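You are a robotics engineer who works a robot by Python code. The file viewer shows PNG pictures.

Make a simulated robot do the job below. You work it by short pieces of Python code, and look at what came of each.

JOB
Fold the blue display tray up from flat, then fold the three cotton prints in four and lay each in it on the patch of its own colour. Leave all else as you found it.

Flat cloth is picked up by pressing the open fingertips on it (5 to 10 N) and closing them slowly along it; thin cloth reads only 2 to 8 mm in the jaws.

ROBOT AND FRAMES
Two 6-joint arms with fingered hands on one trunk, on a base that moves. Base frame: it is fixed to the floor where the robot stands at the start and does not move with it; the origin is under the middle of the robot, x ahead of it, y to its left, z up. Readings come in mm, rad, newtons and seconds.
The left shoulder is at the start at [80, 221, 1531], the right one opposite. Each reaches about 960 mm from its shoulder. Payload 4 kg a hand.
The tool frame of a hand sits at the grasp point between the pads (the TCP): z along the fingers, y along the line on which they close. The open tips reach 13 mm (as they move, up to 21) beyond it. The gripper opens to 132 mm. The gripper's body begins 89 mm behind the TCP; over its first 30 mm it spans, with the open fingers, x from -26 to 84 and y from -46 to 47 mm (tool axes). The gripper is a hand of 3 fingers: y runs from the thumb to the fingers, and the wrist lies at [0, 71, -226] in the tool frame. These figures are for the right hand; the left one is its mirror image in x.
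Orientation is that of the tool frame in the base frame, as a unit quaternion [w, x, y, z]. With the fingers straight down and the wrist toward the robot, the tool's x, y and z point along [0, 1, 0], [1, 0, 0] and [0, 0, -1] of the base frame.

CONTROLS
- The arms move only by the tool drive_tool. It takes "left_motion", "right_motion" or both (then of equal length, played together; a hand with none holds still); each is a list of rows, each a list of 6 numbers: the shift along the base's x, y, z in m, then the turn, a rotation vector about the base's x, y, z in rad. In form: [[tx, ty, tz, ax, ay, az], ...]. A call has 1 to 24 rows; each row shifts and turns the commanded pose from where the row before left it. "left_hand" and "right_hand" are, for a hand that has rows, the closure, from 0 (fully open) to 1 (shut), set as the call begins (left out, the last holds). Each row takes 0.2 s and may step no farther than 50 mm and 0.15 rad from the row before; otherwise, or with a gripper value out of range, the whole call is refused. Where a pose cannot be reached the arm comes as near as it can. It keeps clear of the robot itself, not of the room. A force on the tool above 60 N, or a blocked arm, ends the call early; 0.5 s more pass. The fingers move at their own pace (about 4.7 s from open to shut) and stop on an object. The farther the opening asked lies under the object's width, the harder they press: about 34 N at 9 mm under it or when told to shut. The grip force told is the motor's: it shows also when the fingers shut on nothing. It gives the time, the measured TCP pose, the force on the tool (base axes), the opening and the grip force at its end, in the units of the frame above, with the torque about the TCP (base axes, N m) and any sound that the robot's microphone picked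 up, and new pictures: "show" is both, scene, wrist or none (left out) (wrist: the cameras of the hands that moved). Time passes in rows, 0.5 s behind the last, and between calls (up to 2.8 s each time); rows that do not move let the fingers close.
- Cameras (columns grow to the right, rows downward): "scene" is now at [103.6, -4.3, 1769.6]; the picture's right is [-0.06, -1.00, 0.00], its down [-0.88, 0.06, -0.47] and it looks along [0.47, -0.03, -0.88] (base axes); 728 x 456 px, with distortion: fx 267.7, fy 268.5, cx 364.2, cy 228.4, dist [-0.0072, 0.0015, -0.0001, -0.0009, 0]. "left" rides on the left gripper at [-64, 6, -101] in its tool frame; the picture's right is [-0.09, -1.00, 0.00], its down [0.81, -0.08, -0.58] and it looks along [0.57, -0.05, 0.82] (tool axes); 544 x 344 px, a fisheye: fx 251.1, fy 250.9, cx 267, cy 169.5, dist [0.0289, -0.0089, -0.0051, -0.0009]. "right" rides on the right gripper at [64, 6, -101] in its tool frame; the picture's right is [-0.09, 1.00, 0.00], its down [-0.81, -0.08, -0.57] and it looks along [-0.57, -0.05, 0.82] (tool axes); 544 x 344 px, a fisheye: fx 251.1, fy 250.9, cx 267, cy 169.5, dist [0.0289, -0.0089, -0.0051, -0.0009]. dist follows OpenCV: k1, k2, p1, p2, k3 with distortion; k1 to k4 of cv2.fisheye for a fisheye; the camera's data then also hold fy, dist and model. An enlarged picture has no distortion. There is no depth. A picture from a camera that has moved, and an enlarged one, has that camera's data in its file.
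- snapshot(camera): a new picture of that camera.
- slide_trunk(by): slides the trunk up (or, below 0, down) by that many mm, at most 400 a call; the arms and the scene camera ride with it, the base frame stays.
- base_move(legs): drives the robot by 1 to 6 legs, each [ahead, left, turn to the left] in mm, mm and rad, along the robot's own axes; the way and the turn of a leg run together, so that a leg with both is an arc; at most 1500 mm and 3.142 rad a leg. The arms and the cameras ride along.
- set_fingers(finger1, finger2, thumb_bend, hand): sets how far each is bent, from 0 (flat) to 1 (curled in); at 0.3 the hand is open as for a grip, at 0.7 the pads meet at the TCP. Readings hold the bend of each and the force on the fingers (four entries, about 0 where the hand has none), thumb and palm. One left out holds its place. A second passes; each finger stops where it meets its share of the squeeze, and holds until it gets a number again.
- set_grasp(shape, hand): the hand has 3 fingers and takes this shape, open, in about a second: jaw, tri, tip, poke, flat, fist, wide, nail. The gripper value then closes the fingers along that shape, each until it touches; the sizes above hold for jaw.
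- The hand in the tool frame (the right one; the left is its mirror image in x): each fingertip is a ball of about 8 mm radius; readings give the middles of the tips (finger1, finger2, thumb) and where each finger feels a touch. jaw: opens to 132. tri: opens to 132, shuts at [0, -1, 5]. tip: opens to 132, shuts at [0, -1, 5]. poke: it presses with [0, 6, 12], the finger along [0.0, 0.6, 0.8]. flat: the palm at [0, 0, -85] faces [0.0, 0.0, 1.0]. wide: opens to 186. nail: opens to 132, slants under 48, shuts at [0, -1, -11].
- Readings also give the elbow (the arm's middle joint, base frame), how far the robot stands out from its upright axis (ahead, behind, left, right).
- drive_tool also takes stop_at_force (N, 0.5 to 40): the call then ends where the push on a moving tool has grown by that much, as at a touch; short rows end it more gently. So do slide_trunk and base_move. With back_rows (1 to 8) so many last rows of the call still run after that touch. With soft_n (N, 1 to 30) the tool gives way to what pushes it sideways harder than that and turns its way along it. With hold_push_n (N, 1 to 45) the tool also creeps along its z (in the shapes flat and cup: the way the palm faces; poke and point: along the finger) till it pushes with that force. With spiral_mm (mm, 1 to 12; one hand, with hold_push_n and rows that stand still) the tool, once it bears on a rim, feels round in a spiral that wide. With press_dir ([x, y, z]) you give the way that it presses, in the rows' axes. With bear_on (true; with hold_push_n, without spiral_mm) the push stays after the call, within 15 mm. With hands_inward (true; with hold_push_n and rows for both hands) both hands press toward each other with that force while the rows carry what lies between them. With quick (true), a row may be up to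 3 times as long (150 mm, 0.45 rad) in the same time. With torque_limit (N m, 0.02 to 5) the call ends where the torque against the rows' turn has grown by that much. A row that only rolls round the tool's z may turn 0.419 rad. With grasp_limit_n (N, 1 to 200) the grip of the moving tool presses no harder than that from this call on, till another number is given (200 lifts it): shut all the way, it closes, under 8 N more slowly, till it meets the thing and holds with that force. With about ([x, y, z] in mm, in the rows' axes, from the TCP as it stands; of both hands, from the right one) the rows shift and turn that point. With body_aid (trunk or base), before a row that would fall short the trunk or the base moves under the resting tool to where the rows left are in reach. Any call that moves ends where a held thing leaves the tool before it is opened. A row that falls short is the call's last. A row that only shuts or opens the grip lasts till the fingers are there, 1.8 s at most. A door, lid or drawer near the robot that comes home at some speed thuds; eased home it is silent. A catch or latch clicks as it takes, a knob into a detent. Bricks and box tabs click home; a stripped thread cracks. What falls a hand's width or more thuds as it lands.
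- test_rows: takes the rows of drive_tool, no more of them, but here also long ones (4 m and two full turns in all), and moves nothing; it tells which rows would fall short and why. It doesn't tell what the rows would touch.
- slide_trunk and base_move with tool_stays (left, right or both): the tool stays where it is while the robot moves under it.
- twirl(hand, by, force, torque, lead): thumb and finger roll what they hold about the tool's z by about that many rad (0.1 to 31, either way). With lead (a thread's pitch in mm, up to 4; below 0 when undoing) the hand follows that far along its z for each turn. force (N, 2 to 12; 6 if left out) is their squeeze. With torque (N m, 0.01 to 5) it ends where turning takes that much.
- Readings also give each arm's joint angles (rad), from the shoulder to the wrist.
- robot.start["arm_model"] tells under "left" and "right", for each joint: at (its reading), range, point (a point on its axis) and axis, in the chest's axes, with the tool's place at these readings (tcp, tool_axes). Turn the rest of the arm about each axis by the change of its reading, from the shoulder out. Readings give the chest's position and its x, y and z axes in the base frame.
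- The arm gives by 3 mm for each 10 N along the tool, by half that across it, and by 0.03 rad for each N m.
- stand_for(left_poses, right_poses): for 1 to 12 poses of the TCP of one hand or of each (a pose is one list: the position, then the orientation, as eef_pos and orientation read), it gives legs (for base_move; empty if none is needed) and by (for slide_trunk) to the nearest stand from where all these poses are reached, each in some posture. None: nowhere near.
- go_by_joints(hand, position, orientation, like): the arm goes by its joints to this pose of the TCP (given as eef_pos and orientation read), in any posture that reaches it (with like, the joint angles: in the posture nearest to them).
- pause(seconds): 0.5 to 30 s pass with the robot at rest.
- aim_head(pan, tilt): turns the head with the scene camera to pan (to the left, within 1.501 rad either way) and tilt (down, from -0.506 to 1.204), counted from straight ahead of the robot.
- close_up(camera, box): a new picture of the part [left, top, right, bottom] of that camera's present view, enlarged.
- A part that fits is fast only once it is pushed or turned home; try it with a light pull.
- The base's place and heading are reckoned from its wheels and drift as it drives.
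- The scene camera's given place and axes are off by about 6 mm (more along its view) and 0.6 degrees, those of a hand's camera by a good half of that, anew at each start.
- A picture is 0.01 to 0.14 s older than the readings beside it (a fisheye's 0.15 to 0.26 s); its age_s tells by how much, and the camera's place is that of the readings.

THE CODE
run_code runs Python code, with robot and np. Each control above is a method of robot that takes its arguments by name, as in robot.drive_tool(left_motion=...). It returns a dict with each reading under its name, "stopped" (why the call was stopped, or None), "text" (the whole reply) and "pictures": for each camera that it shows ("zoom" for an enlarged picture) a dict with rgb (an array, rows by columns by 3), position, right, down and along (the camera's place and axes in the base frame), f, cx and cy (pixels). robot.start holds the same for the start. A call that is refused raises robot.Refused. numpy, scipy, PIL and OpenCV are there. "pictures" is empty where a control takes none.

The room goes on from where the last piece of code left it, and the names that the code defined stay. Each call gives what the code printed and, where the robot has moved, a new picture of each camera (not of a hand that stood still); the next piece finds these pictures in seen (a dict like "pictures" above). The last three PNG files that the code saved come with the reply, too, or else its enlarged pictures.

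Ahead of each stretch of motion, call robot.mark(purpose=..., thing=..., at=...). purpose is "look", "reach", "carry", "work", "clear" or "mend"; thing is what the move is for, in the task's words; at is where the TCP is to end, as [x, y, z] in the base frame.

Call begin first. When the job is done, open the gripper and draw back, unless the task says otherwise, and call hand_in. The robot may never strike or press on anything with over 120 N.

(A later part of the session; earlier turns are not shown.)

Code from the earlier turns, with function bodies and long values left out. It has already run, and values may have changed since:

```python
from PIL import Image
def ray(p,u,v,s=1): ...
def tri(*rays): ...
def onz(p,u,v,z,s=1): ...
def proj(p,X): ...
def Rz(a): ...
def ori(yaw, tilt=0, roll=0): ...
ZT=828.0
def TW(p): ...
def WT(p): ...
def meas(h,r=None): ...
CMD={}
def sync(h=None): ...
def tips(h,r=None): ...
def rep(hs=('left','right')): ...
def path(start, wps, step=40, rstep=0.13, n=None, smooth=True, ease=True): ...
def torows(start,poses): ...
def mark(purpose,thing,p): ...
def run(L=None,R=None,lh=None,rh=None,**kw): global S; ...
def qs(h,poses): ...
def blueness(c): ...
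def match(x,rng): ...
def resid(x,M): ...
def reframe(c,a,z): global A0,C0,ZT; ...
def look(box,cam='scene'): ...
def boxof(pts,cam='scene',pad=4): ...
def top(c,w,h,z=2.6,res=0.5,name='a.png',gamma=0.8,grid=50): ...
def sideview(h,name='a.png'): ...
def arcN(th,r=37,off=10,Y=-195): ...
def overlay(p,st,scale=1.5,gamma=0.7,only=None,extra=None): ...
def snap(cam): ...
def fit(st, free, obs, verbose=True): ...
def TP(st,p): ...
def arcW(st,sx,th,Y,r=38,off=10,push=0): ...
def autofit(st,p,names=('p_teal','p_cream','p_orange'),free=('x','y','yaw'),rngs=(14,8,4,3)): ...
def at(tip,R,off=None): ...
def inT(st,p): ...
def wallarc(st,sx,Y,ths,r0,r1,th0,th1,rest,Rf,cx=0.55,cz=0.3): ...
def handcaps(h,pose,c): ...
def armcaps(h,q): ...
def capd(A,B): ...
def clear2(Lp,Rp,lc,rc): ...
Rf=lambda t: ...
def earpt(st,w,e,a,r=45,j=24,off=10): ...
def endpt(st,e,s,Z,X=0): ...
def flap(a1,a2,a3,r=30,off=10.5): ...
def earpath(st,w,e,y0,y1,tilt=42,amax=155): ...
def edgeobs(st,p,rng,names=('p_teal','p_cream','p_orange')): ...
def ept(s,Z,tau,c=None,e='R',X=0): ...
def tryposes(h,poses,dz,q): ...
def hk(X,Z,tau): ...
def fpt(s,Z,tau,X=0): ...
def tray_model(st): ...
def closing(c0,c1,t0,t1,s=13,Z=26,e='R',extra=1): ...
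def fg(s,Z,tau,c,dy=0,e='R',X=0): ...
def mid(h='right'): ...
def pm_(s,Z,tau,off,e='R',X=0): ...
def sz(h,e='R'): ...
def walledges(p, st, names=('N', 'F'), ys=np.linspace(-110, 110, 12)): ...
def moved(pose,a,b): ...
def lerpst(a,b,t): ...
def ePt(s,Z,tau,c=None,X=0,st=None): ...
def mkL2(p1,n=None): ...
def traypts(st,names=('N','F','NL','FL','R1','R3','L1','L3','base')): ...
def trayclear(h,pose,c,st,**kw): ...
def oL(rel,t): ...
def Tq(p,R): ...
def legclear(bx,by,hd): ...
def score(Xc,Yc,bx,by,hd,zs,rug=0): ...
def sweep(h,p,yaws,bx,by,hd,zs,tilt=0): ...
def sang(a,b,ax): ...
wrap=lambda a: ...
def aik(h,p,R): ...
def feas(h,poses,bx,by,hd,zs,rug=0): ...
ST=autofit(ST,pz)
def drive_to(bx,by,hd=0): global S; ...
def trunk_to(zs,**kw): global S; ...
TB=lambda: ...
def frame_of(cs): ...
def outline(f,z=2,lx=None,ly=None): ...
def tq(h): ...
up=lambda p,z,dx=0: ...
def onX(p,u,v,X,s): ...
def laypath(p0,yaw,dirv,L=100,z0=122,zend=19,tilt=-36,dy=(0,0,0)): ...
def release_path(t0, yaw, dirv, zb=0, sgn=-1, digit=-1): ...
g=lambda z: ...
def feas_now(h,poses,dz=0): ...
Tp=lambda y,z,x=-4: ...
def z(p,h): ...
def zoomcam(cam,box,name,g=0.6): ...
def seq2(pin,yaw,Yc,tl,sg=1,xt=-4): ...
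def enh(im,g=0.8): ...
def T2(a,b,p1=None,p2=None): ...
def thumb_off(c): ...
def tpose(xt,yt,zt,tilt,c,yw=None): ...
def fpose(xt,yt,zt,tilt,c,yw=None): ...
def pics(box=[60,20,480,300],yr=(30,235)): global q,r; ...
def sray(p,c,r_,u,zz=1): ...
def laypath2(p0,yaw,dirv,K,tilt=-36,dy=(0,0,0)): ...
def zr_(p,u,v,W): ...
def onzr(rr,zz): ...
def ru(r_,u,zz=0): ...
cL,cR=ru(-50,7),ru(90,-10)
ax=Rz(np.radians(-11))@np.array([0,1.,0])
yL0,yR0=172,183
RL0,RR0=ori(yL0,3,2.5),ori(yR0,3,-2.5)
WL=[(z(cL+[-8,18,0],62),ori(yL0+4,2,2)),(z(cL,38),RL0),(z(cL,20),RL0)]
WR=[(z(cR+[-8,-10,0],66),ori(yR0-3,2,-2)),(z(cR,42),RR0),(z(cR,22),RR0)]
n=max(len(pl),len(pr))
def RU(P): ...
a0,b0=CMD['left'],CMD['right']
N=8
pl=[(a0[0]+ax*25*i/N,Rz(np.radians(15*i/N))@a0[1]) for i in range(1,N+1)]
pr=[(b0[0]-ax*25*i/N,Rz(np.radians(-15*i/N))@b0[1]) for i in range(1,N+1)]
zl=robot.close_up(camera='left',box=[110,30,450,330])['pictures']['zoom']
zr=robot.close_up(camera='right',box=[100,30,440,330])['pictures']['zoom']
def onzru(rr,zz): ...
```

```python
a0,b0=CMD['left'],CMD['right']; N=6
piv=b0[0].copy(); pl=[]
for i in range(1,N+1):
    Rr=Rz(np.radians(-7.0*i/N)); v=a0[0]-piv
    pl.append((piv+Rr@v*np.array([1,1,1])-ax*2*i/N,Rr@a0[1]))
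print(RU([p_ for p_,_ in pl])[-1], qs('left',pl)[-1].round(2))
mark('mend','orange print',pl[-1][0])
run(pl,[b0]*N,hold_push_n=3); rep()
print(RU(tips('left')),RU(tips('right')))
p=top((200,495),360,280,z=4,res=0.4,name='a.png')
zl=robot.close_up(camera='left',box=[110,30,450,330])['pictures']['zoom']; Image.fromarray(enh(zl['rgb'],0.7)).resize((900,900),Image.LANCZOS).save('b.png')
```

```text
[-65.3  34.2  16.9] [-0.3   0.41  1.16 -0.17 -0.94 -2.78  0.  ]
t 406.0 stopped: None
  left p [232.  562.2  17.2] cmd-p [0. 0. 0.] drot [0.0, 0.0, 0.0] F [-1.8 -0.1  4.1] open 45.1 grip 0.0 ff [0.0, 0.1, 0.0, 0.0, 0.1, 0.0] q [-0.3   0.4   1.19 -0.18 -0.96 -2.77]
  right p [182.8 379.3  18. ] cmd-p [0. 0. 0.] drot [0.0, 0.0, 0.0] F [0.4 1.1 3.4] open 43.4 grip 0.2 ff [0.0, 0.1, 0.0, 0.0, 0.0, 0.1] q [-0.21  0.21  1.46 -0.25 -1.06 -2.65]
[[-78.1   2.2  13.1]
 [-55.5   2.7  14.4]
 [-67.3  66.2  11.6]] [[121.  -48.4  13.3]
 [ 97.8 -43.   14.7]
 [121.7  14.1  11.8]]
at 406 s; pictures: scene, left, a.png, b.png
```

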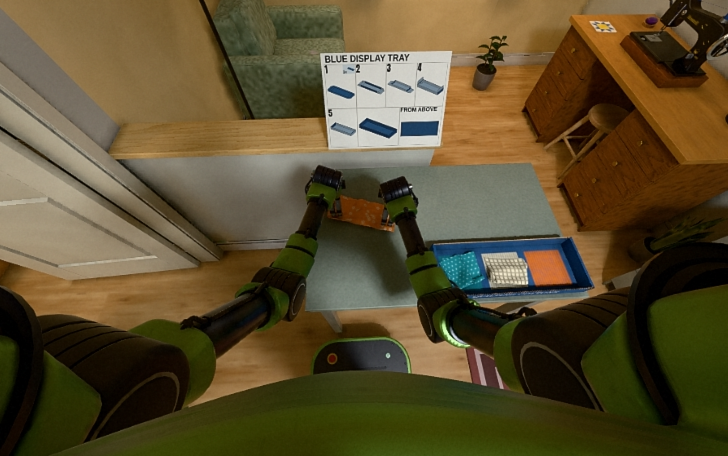

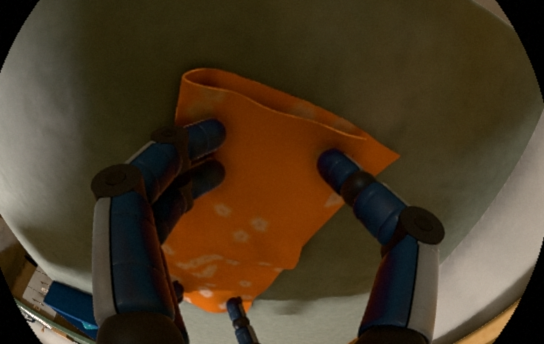

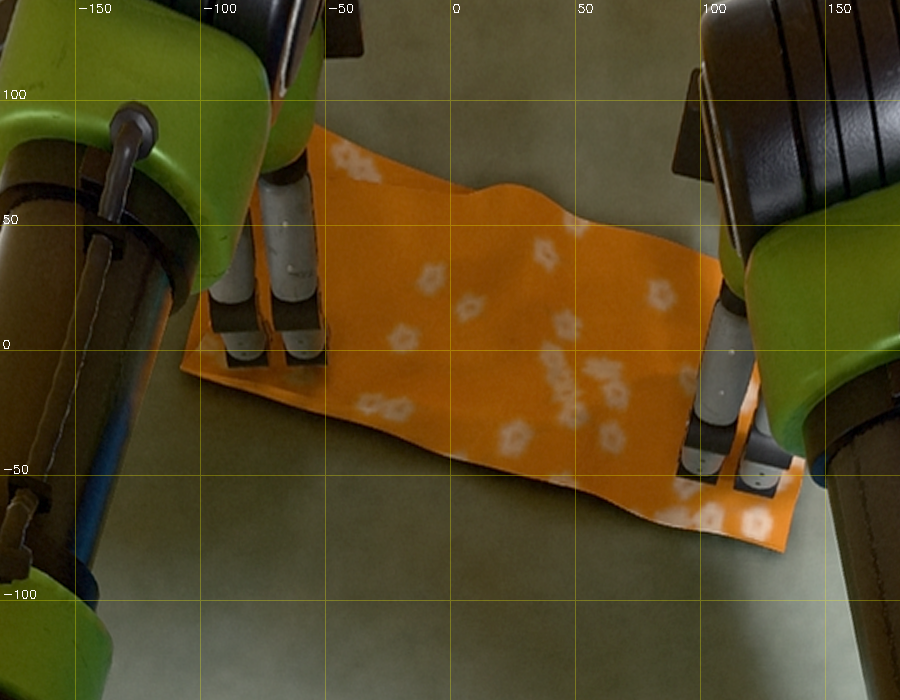

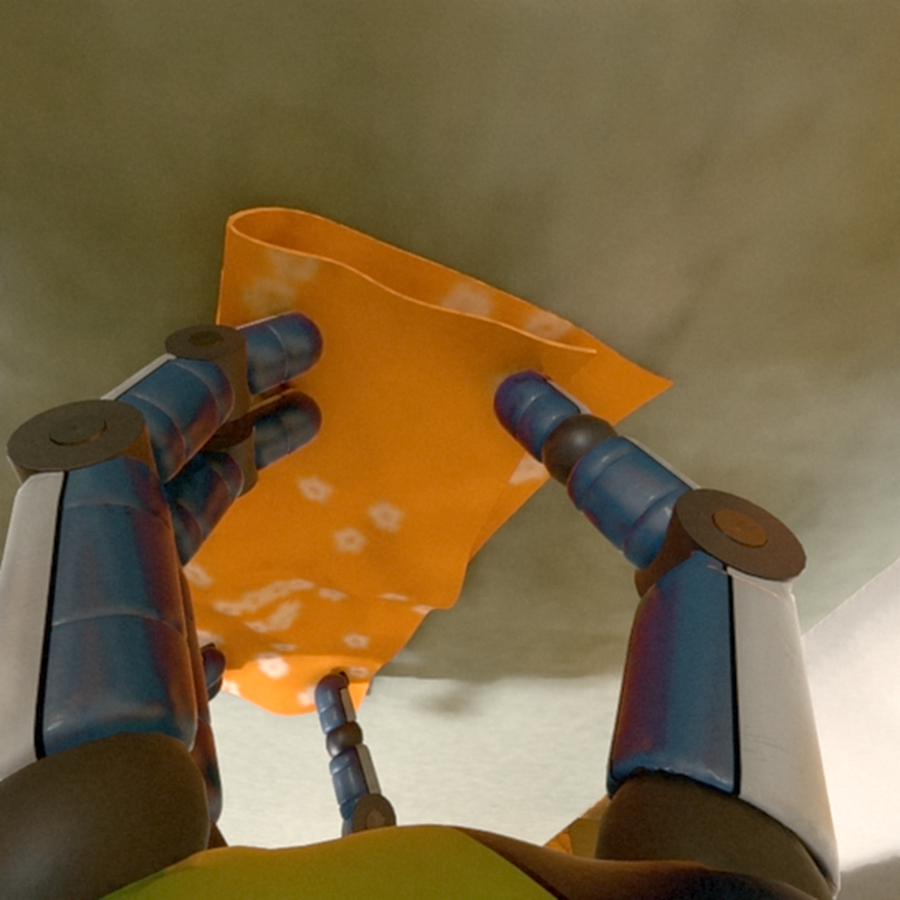

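```python
a0,b0=CMD['left'],CMD['right']
WL=[(a0[0]+[0,0,14],a0[1]),(a0[0]+[-12,35,55],ori(186,2)),(np.array([125,730,120.]),ori(200))]
WR=[(b0[0]+[0,0,14],b0[1]),(b0[0]+[-14,-6,48],ori(152,2)),(np.array([140,362,80.]),ori(125,3))]
pl=path(a0,WL,30,0.14); pr=path(b0,WR,30,0.14); n=max(len(pl),len(pr))
pl=path(a0,WL,30,0.14,n=n); pr=path(b0,WR,30,0.14,n=n)
print(n,clear2(pl,pr,.7,.7),qs('left',pl)[:,5].min(),np.abs(np.array(torows(b0,pr))).max(0).round(3))
mark('reach','orange print',ru(25,8,15))
run(pl[:2],pr[:2]); run(pl[2:],pr[2:],None,0.70); rep()
p=top((200,475),360,280,z=4,res=0.4,name='a.png')
```

```text
9 (49.7, 'wrist/wrist') -2.7796603974736325 [0.01 0.01 0.02 0.02 0.01 0.1 ]
t 409.1 stopped: None
  left p [125.2 730.3 117.5] cmd-p [-0.2 -0.3  2.5] drot [0.001, -0.004, 0.005] F [ 0.1 -1.  -0.4] open 44.4 grip 0.1 ff [0.0, 0.0, 0.0, 0.0, 0.1, 0.0] q [-0.05  0.06  1.94 -0.25 -1.35 -2.78]
  right p [139.1 362.6  77.2] cmd-p [ 0.9 -0.6  2.8] drot [-0.005, -0.002, 0.001] F [0.3 0.3 0. ] open 39.6 grip 0.1 ff [0.0, 0.0, 0.0, 0.1, 0.0, 0.0] q [-0.28  0.2   1.66 -0.6  -1.61 -2.  ]
at 409 s; pictures: scene, right, left, a.png
```

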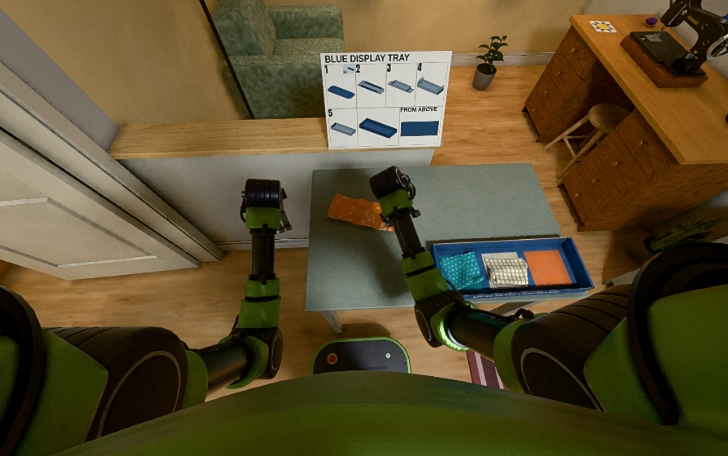

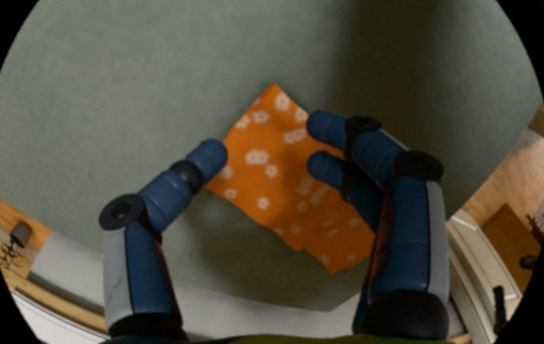

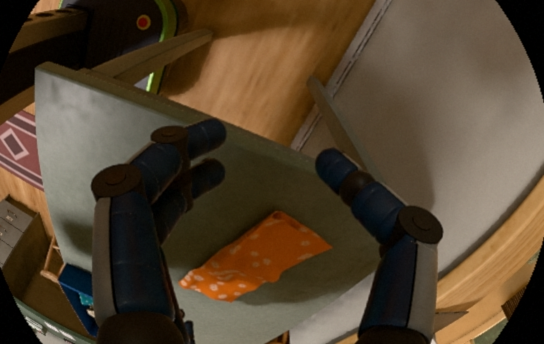

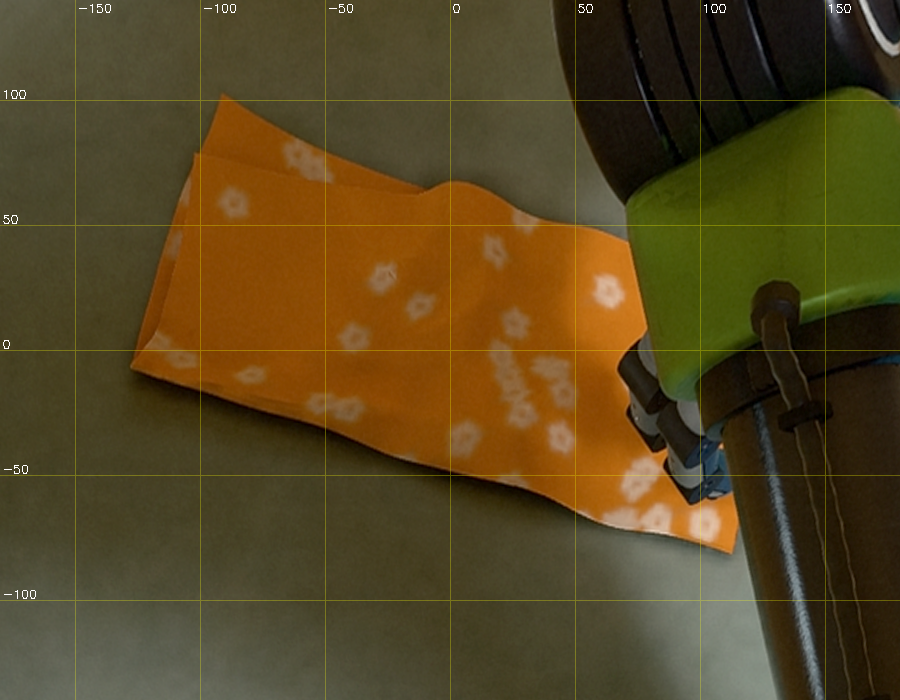

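```python
SF=dict(x=205.,y=470.,yaw=-16.0)
y2=90+SF['yaw']; pin=TP(SF,(-5,-3.5,0))
W=[(z(pin+[-18,-35,0],60),ori(y2+18,3)),(z(pin,46),ori(y2,1))]
pr=path(CMD['right'],W,35,0.145)
print(len(pr)); print(feas_now('right',pr).round(2)[-3:]); print(feas_now('right',[(z(pin,13),ori(y2,1))],dz=-24).round(2))
mark('reach','orange print',z(pin,15))
run(None,pr)
S=robot.slide_trunk(by=float(25-meas('right')[0][2])); sync(); rep(('right',)); print(WT(S['chest position']))
print(inT(SF,tips('right')).round(1))
```

```text
8
[[ -0.4    0.55   1.05  -0.6   -1.89  -1.19 658.55]
 [ -0.42   0.63   0.89  -0.56  -1.91  -1.02 679.7 ]
 [ -0.43   0.68   0.8   -0.53  -1.91  -0.94 690.09]]
[[ -0.43   0.69   0.76  -0.53  -1.88  -0.92 694.58]]
t 412.1 stopped: None
  right p [199.3 468.8  25.6] cmd-p [0. 0. 0.] drot [0.0, 0.0, 0.0] F [0.3 0.4 0.3] open 39.8 grip 0.1 ff [0.0, 0.0, 0.0, 0.1, 0.0, 0.0] q [-0.43  0.65  0.84 -0.53 -1.92 -0.94]
[-404.06  505.47  592.7 ]
[[-17.9  25.6  21. ]
 [  6.7  25.7  21.6]
 [ -4.2 -31.2  20.9]]
at 412 s; pictures: scene, right, left
```

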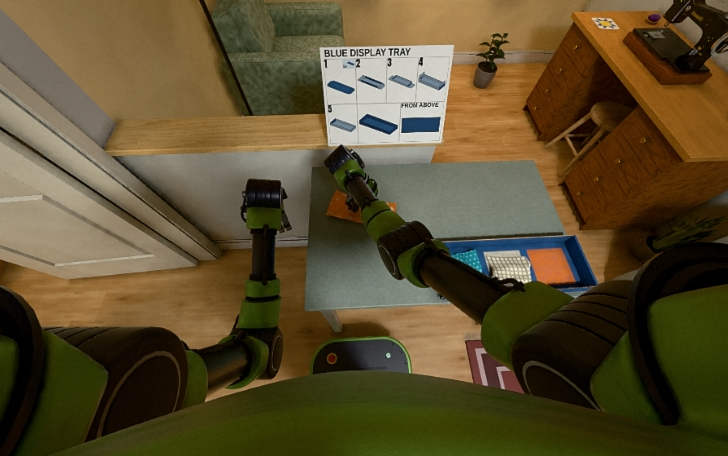

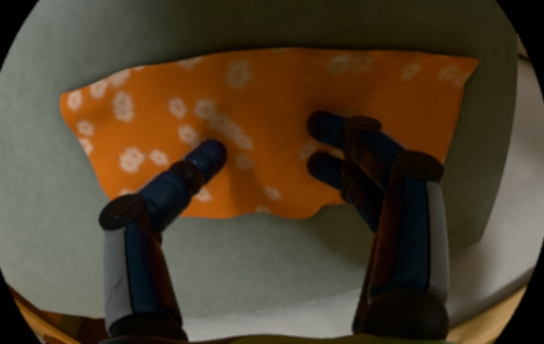

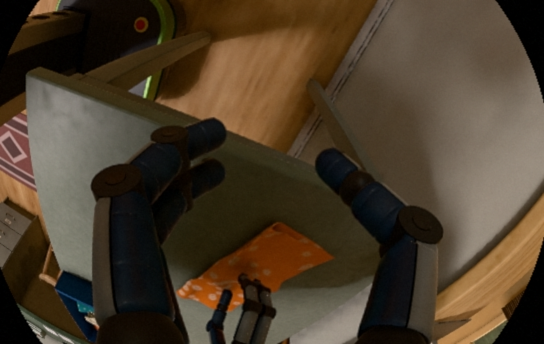

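```python
for uv in [(61,96),(479,60),(108,200),(445,165)]:
    print(uv,[inT(SF,WT(onz(seen['right'],*uv,ZT+zz))).round(1).tolist()[0] for zz in (3,10)])
c=CMD['right']
run(None,[(z(c[0],20),c[1]),(z(c[0],17),c[1])])
run(None,[CMD['right']]*5,hold_push_n=10); rep(('right',)); print(inT(SF,tips('right')).round(1))
mark('work','orange print',CMD['right'][0])
run(None,[CMD['right']]*10,None,1,hold_push_n=10,grasp_limit_n=20); rep(('right',)); print(inT(SF,tips('right')).round(1))
zr=robot.close_up(camera='right',box=[170,60,370,260])['pictures']['zoom']; Image.fromarray(enh(zr['rgb'],0.7)).resize((900,900),Image.LANCZOS).save('c.png')
zl=robot.close_up(camera='left',box=[170,200,350,344])['pictures']['zoom']; Image.fromarray(enh(zl['rgb'],0.7)).resize((900,900),Image.LANCZOS).save('b.png')
```

```text
(61, 96) [[-51.5, -125.7, 3.0], [-52.5, -118.5, 10.0]]
(479, 60) [[-50.8, 132.2, 3.0], [-51.9, 124.7, 10.0]]
(108, 200) [[32.4, -126.3, 3.0], [26.6, -119.1, 10.0]]
(445, 165) [[26.8, 123.7, 3.0], [21.4, 116.8, 10.0]]
t 414.1 stopped: None
  >> left_mean force: [0.23, -0.72, 0.13]
  >> right_mean force: [-1.02, -0.41, 8.33]
  right p [198.7 469.2  15.3] cmd-p [0. 0. 0.] drot [0.0, 0.0, 0.0] F [-1.7  0.3 10.5] open 38.6 grip 0.0 ff [0.1, 0.0, 0.0, 0.0, 0.0, 0.0] q [-0.43  0.67  0.78 -0.53 -1.88 -0.91]
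[[-18.5  25.9  10.6]
 [  6.   25.9  11.2]
 [ -5.4 -30.9  10.9]]
t 418.3 stopped: None
  >> left_mean force: [0.27, -0.81, 0.14]
  >> right_mean force: [0.47, 0.53, 9.74]
  right p [200.2 469.6  15.5] cmd-p [0. 0. 0.] drot [0.0, 0.0, 0.0] F [ 0.3 -0.3  9.6] open 0.2 grip 19.7 ff [0.0, 0.0, 0.1, 0.1, 0.1, 0.0] q [-0.43  0.67  0.78 -0.53 -1.88 -0.91]
[[-16.1   5.4  11. ]
 [  7.3   2.4  10.9]
 [ -4.6 -12.2  11.2]]
at 418 s; pictures: scene, right, c.png, b.png
```

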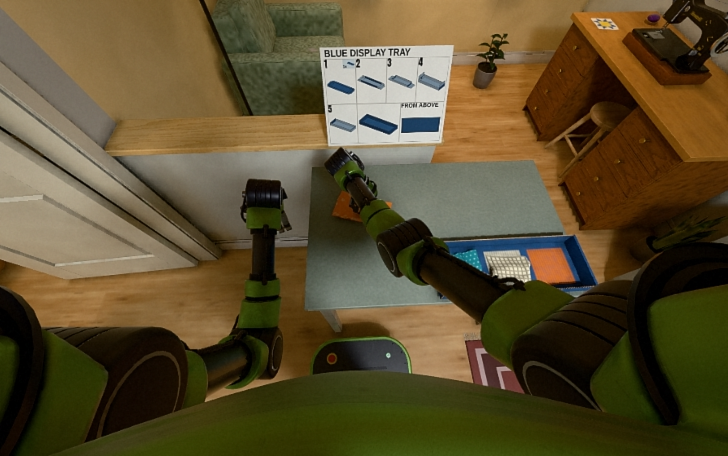

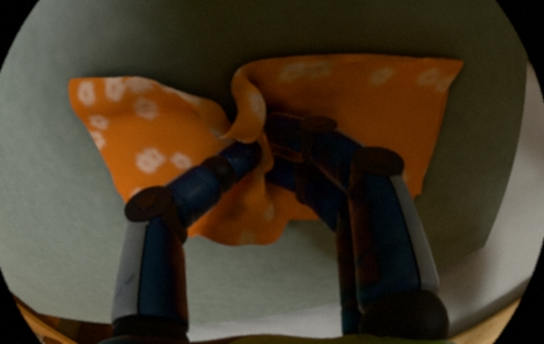

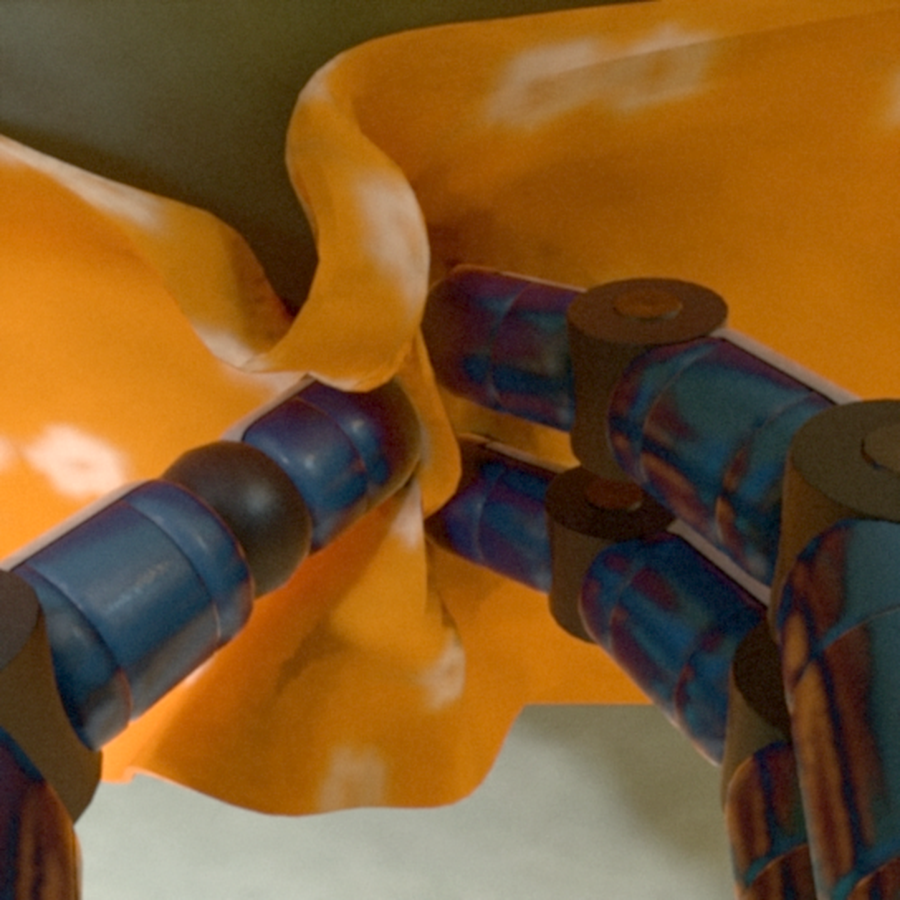

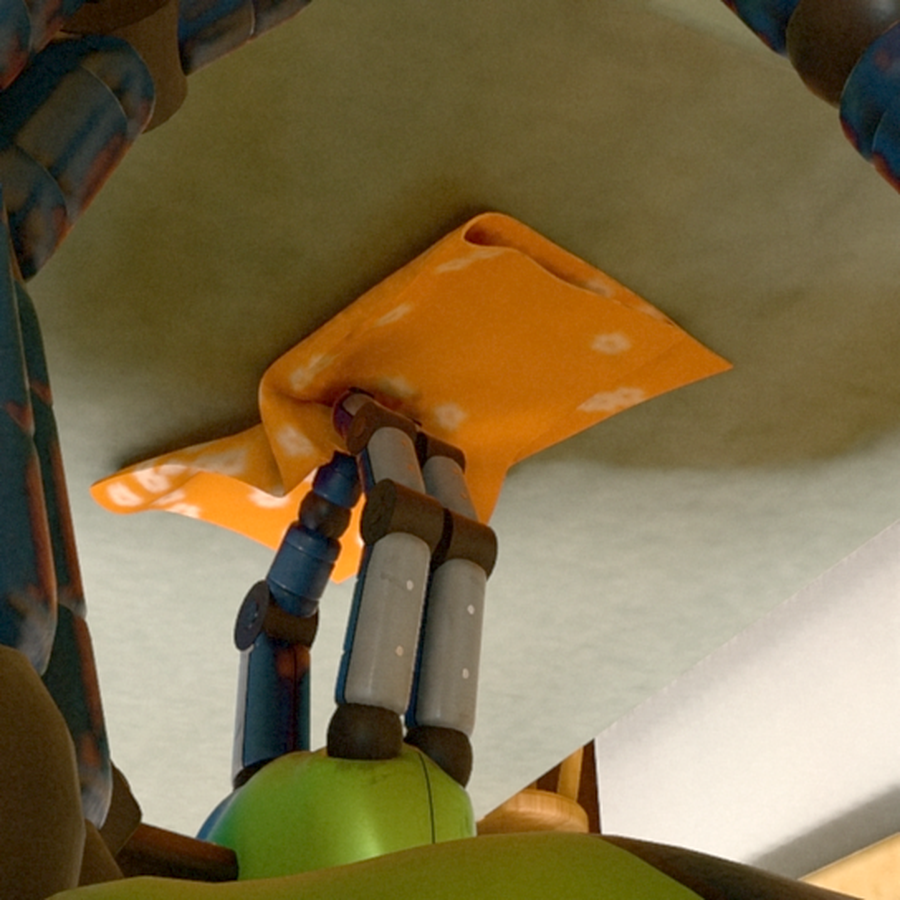

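```python
print('before: bottom corner',onzr(zr_(zl,733,368,900),1.5))
mark('carry','orange print',z(CMD['right'][0],190))
trunk_to(593+55); rep(('right',)); print(S['right_fingertips'])
zr=robot.close_up(camera='right',box=[110,20,430,290])['pictures']['zoom']; Image.fromarray(enh(zr['rgb'],0.7)).resize((900,900),Image.LANCZOS).save('c.png')
zl=robot.close_up(camera='left',box=[170,190,350,344])['pictures']['zoom']; Image.fromarray(enh(zl['rgb'],0.7)).resize((900,900),Image.LANCZOS).save('b.png')
```

```text
before: bottom corner [78.9 92.8  1.5]
None chest [-404.  505.  648.]
t 419.7 stopped: None
  right p [199.4 469.1  66.2] cmd-p [0. 0. 0.] drot [0.0, 0.0, 0.0] F [ 0.   0.3 -0.3] open 0.0 grip 20.5 ff [0.0, 0.0, 0.0, 0.0, 0.1, 0.0] q [-0.43  0.67  0.78 -0.52 -1.87 -0.91]
[[11.5, 5.3, 4.2], [-11.8, 4.0, 4.7], [-0.4, -8.5, 2.6]]
at 420 s; pictures: scene, right, left, c.png, b.png
```

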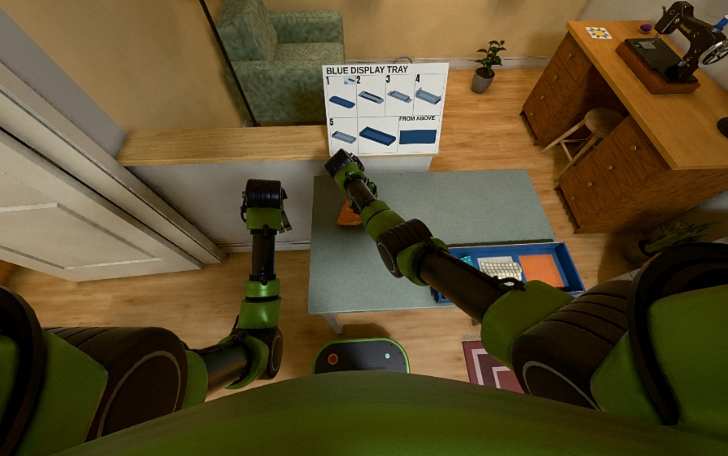

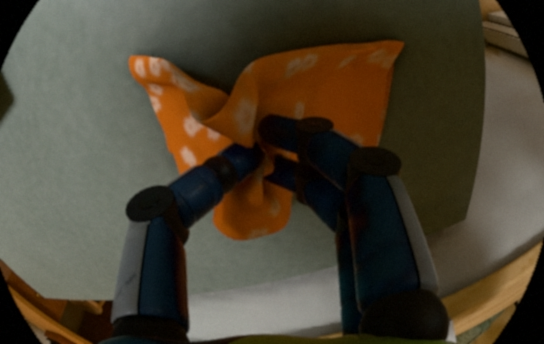

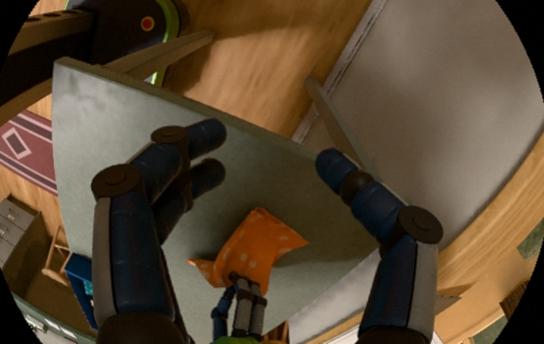

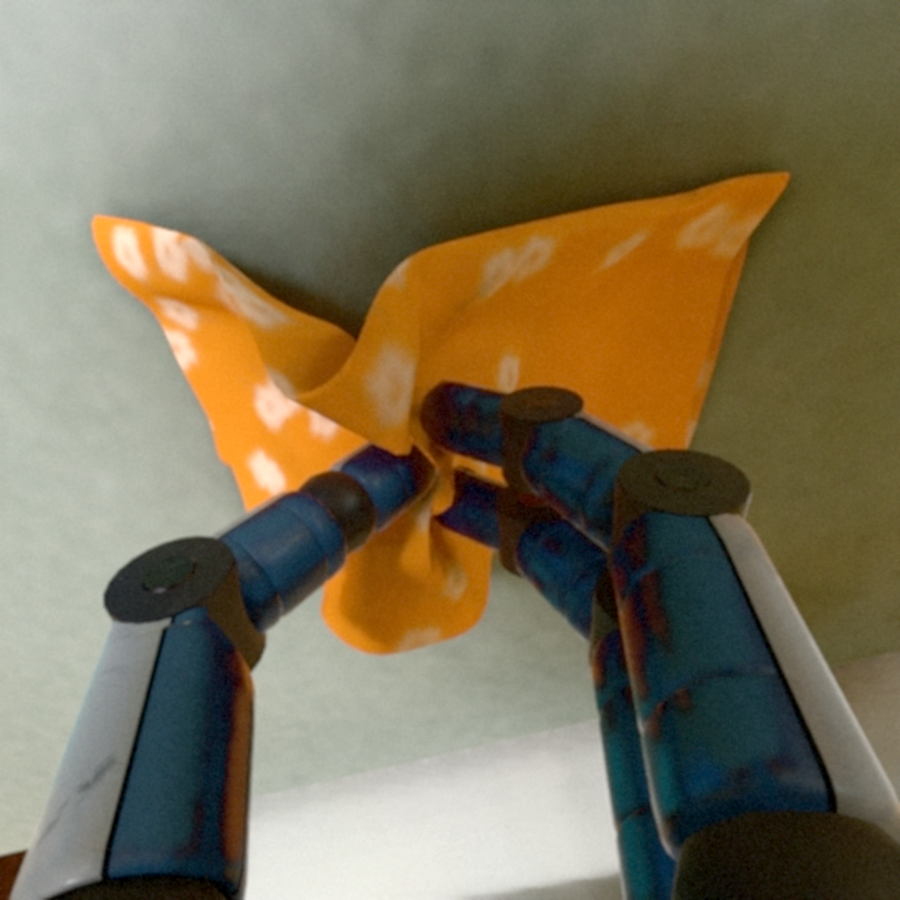

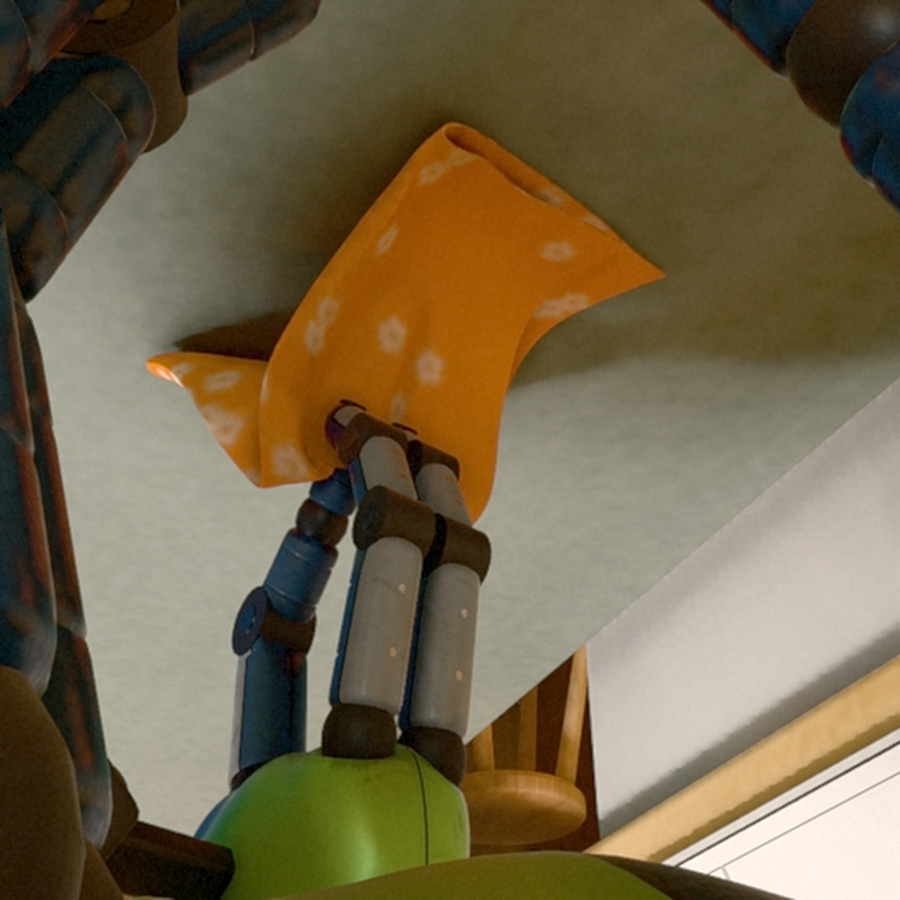

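```python
print('bottom corner',onzr(zr_(zl,666,275,900),1.5))
trunk_to(648+100); rep(('right',)); print(S['right_fingertips'])
zr=robot.close_up(camera='right',box=[140,10,400,270])['pictures']['zoom']; Image.fromarray(enh(zr['rgb'],0.7)).resize((900,900),Image.LANCZOS).save('c.png')
zl=robot.close_up(camera='left',box=[175,180,325,330])['pictures']['zoom']; Image.fromarray(enh(zl['rgb'],0.7)).resize((900,900),Image.LANCZOS).save('b.png')
m=meas('right')[0]
zq=look(boxof([(m[0]+i*90,m[1]+j*90,zz) for i in(-1,1) for j in (-1,1) for zz in (30,190)])); Image.fromarray(enh(zq['rgb'])).save('a.png')
```

```text
bottom corner [74.8 76.7  1.5]
None chest [-405.  505.  748.]
t 421.4 stopped: None
  right p [198.3 468.9 165.6] cmd-p [0. 0. 0.] drot [0.0, 0.0, 0.0] F [ 0.1  0.2 -0.6] open 0.0 grip 19.9 ff [0.0, 0.0, 0.1, 0.0, 0.0, 0.0] q [-0.43  0.67  0.77 -0.52 -1.87 -0.91]
[[11.5, 5.3, 4.2], [-11.8, 4.0, 4.7], [-0.4, -8.5, 2.6]]
at 422 s; pictures: scene, right, left, c.png, b.png, a.png
```

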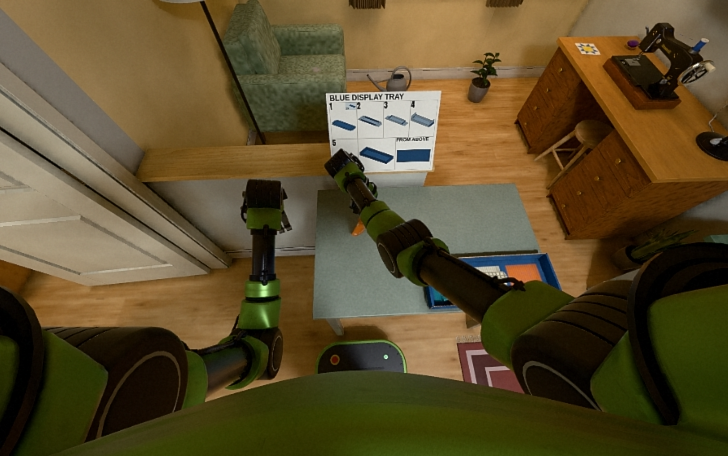

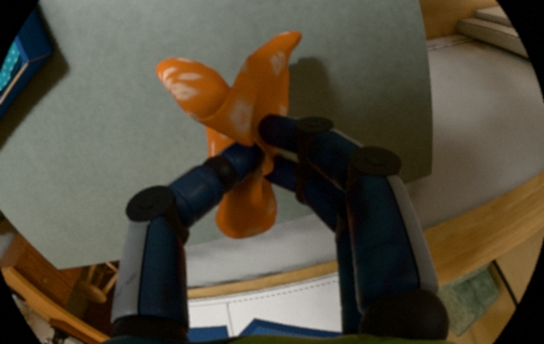

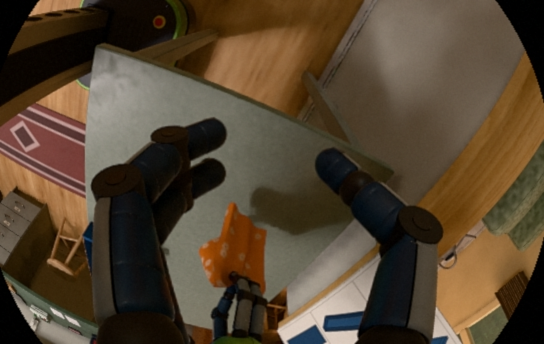

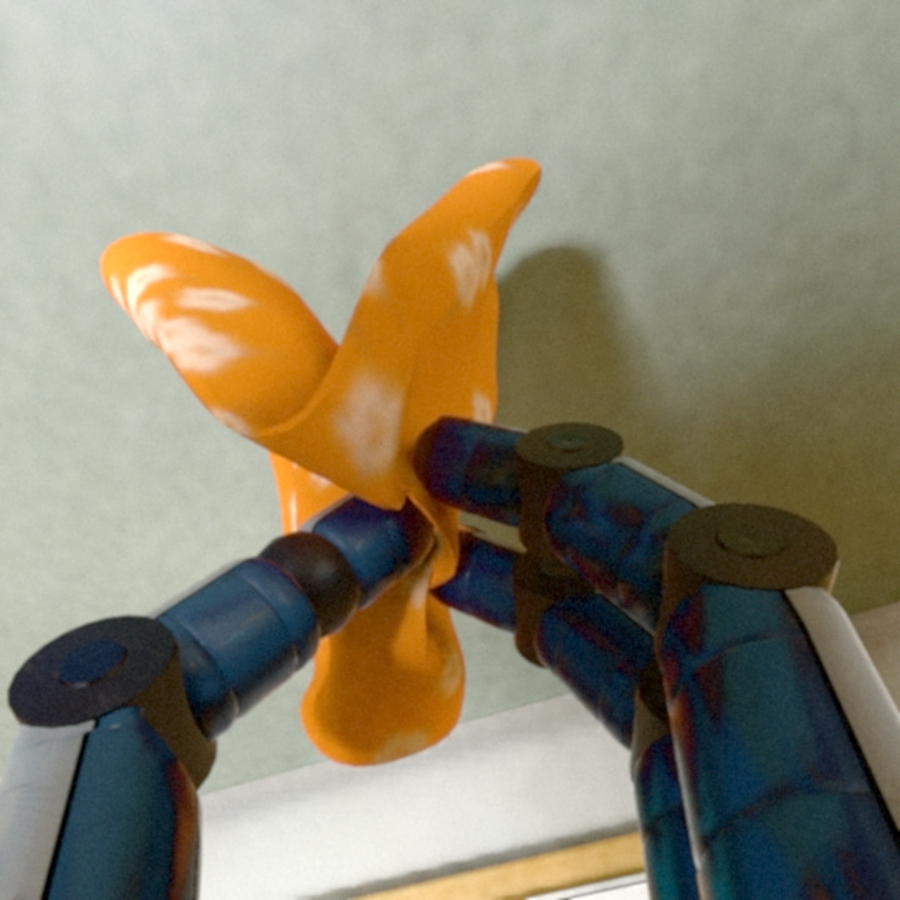

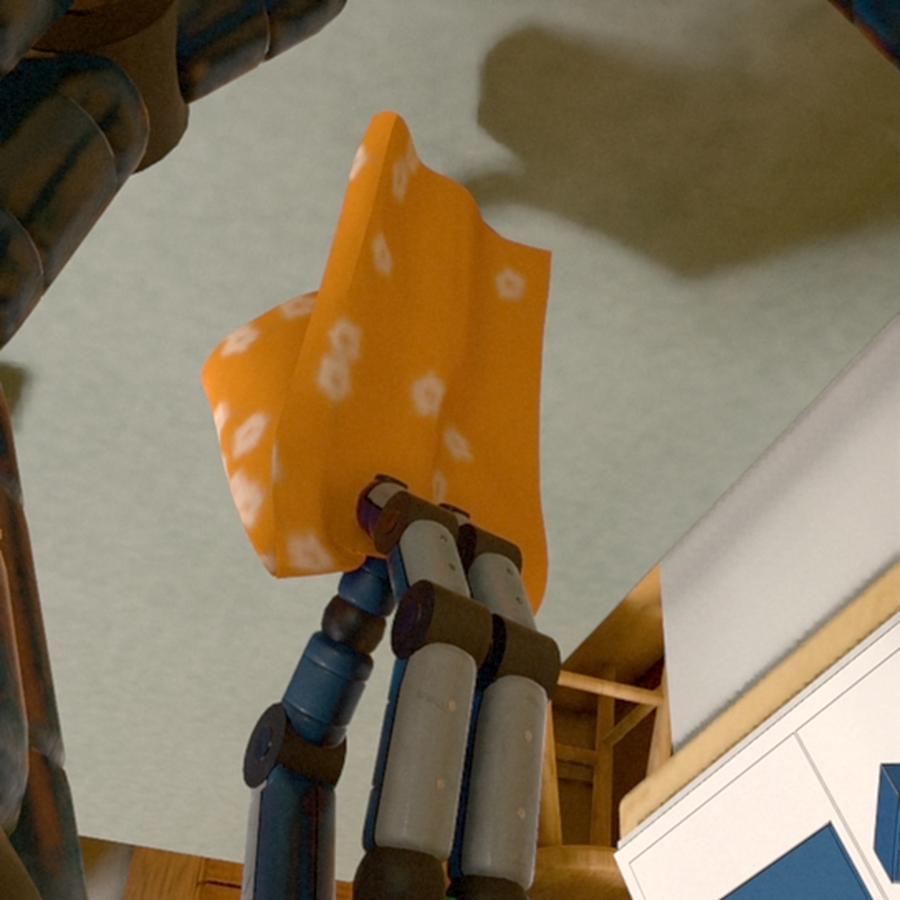

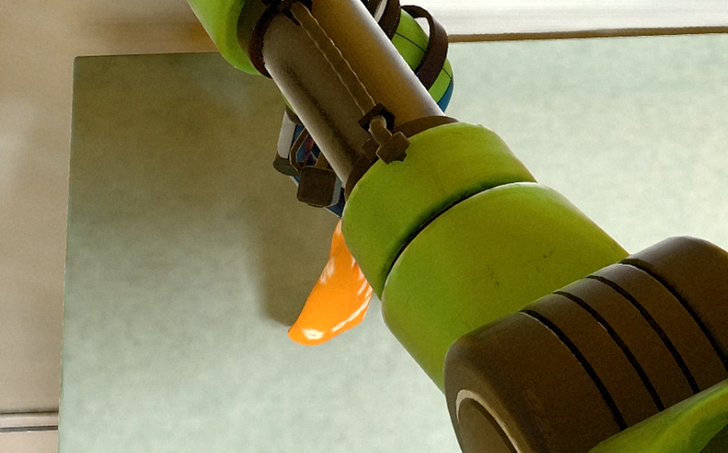

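```python
Rr=meas('right')[1]
def rel(x): v=WT(x)-m; return (Rz(np.radians(-(y2-90)))@v).round(0)
x,e=tri(zr_(zr,538,166,900),zr_(zl,387,113,900),ray(zq,290,337)); print('finger near',rel(x),e)
x,e=tri(zr_(zr,102,262,900),zr_(zl,203,372,900)); print('thumb near',rel(x),e)
x,e=tri(zr_(zr,265,440,900),zr_(zl,275,577,900)); print('crest near',rel(x),e)
x,e=tri(zr_(zr,400,762,900),zr_(zl,540,608,900)); print('crest far',rel(x),e)
o,d=zr_(zl,551,252,900)
print([rel(o+d*s_).tolist() for s_ in (360,380,400,420,440)])
ls=snap('left'); Image.fromarray(enh(ls['rgb'],0.7)).resize((1088,688),Image.LANCZOS).save('b.png')
zs_=robot.close_up(camera='left',box=[230,160,350,260])['pictures']['zoom']; Image.fromarray(enh(zs_['rgb'],0.9)).resize((900,900),Image.LANCZOS).save('c.png')
```

```text
finger near [ -46.   33. -111.] [1.6, 1.3, 2.4]
thumb near [-39. -73. -71.] [0.6, 0.6]
crest near [-27. -20.  16.] [1.1, 1.1]
crest far [ 63. -14.  -3.] [0.1, 0.1]
[[-8.0, 73.0, -46.0], [2.0, 62.0, -59.0], [11.0, 50.0, -72.0], [21.0, 39.0, -85.0], [31.0, 28.0, -98.0]]
at 422 s; pictures: b.png, c.png
```

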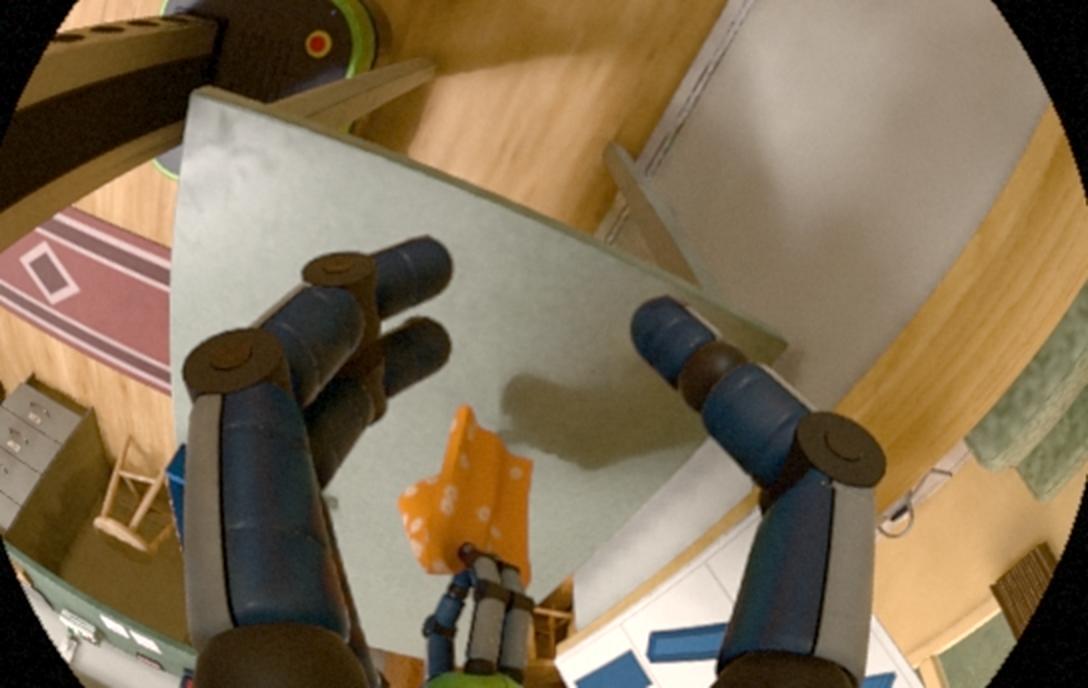

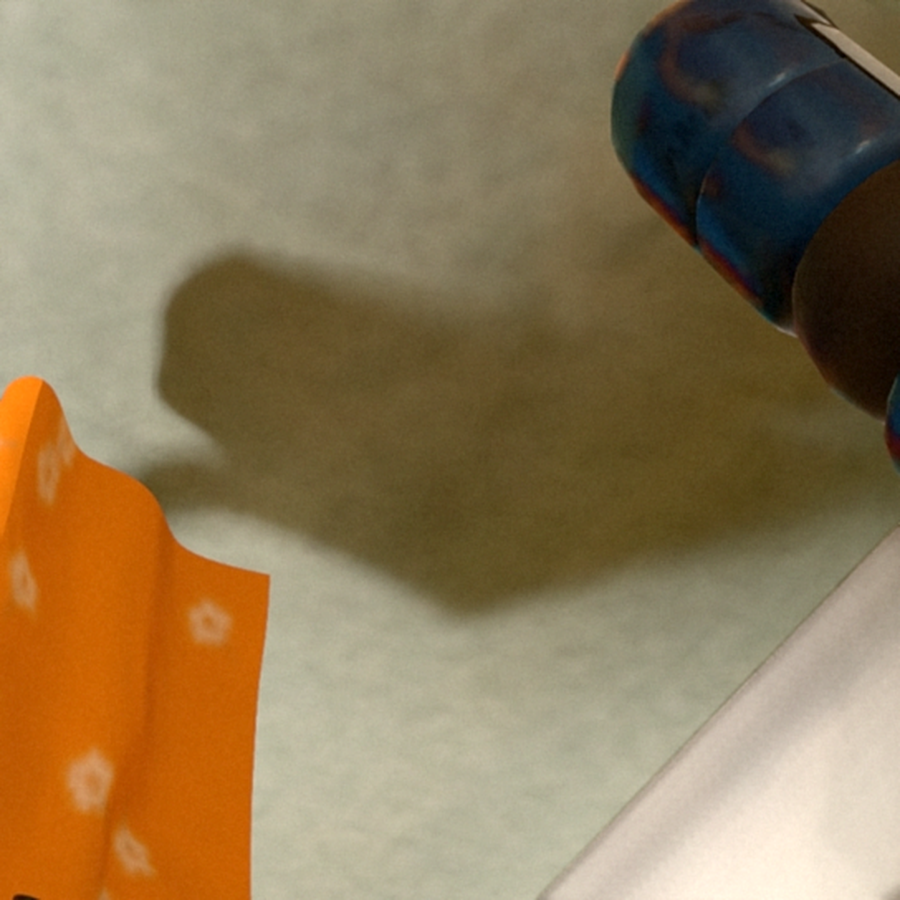

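```python
y0=90+ST['yaw']
W1=[(np.array([150,340,196.]),ori(80,0)),(np.array([40,60,208.]),ori(86,-8)),(TP(ST,(-10,-205,200)),ori(y0,-16)),(TP(ST,(-10,-226,178)),ori(y0,-18))]
pr1=path(CMD['right'],W1,42,0.1)
print(len(pr1)); print(feas_now('right',pr1).round(2)[::3]); print(feas_now('right',pr1[-1:]).round(2))
K4=[(-226,135,-18),(-222,116,-18),(-205,106,-18),(-182,93,-18),(-158,75,-18),(-135,55,-18),(-116,36,-18),(-104,24,-18),(-100,21,-18)]
P4=[(TP(ST,(-10,yy,zz)),ori(y0,t)) for yy,zz,t in K4]
print(feas_now('right',P4).round(2)); print([trayclear('right',p_,1,ST) for p_ in P4])
```

```text
19
[[ -0.4    0.62   0.87  -0.55  -1.9   -0.97 682.87]
 [ -0.24   0.34   1.38  -0.69  -1.95  -1.34 602.01]
 [ -0.04   0.17   1.62  -0.78  -1.85  -1.6  549.22]
 [  0.21   0.06   1.75  -0.81  -1.65  -1.84 518.51]
 [  0.51   0.04   1.76  -0.78  -1.38  -2.05 514.86]
 [  0.81   0.1    1.65  -0.69  -1.1   -2.25 541.87]
 [  0.93   0.23   1.39  -0.73  -0.86  -2.24 599.08]]
[[  0.93   0.23   1.39  -0.73  -0.86  -2.24 599.08]]
[[  0.93   0.24   1.24  -0.82  -0.76  -2.11 627.1 ]
 [  0.93   0.24   1.18  -0.87  -0.73  -2.04 637.69]
 [  0.9    0.21   1.2   -0.9   -0.73  -2.   635.04]
 [  0.87   0.17   1.22  -0.94  -0.74  -1.94 632.03]
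 [  0.83   0.13   1.21  -0.99  -0.75  -1.86 633.41]
 [  0.79   0.11   1.18  -1.05  -0.75  -1.76 638.22]
 [  0.76   0.09   1.14  -1.11  -0.75  -1.66 645.25]
 [  0.74   0.08   1.11  -1.15  -0.76  -1.6  650.23]
 [  0.73   0.08   1.1   -1.16  -0.76  -1.58 651.15]]
[(69.2, 'f2/R3'), (51.4, 'f2/R3'), (47.1, 't2/R3'), (47.5, 't2/R3'), (58.1, 't2/R3'), (55.5, 'f1/N'), (53.5, 'f0/N'), (52.7, 'f0/N'), (52.7, 'f0/N')]
at 422 s; pictures: none, as the robot has not moved
```

```python
mark('carry','orange print',P4[-1][0])
run(None,pr1); rep(('right',))
m=meas('right')[0]
zr=robot.close_up(camera='right',box=[90,10,450,290])['pictures']['zoom']; Image.fromarray(enh(zr['rgb'],0.7)).resize((900,900),Image.LANCZOS).save('c.png')
zq=look(boxof([TP(ST,(i*100,yy,zz)) for i in(-1,1) for yy in (-320,80) for zz in (0,190)])); Image.fromarray(enh(zq['rgb'])).resize((1456,912),Image.LANCZOS).save('a.png')
ls=snap('left'); print(proj(ls,TW(m-[0,0,60])))
Image.fromarray(enh(ls['rgb'],0.7)).resize((1088,688),Image.LANCZOS).save('b.png')
```

```text
t 427.7 stopped: None
  right p [ -51.8 -225.3  179.3] cmd-p [-0.4  0.3 -1.3] drot [-0.003, 0.006, 0.0] F [ 1.3  0.  -0.2] open 0.0 grip 20.4 ff [0.0, 0.0, 0.0, 0.0, 0.1, 0.0] q [ 0.94  0.22  1.42 -0.71 -0.86 -2.25]
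[[111.58 327.3 ]]
at 428 s; pictures: scene, right, c.png, a.png, b.png
```

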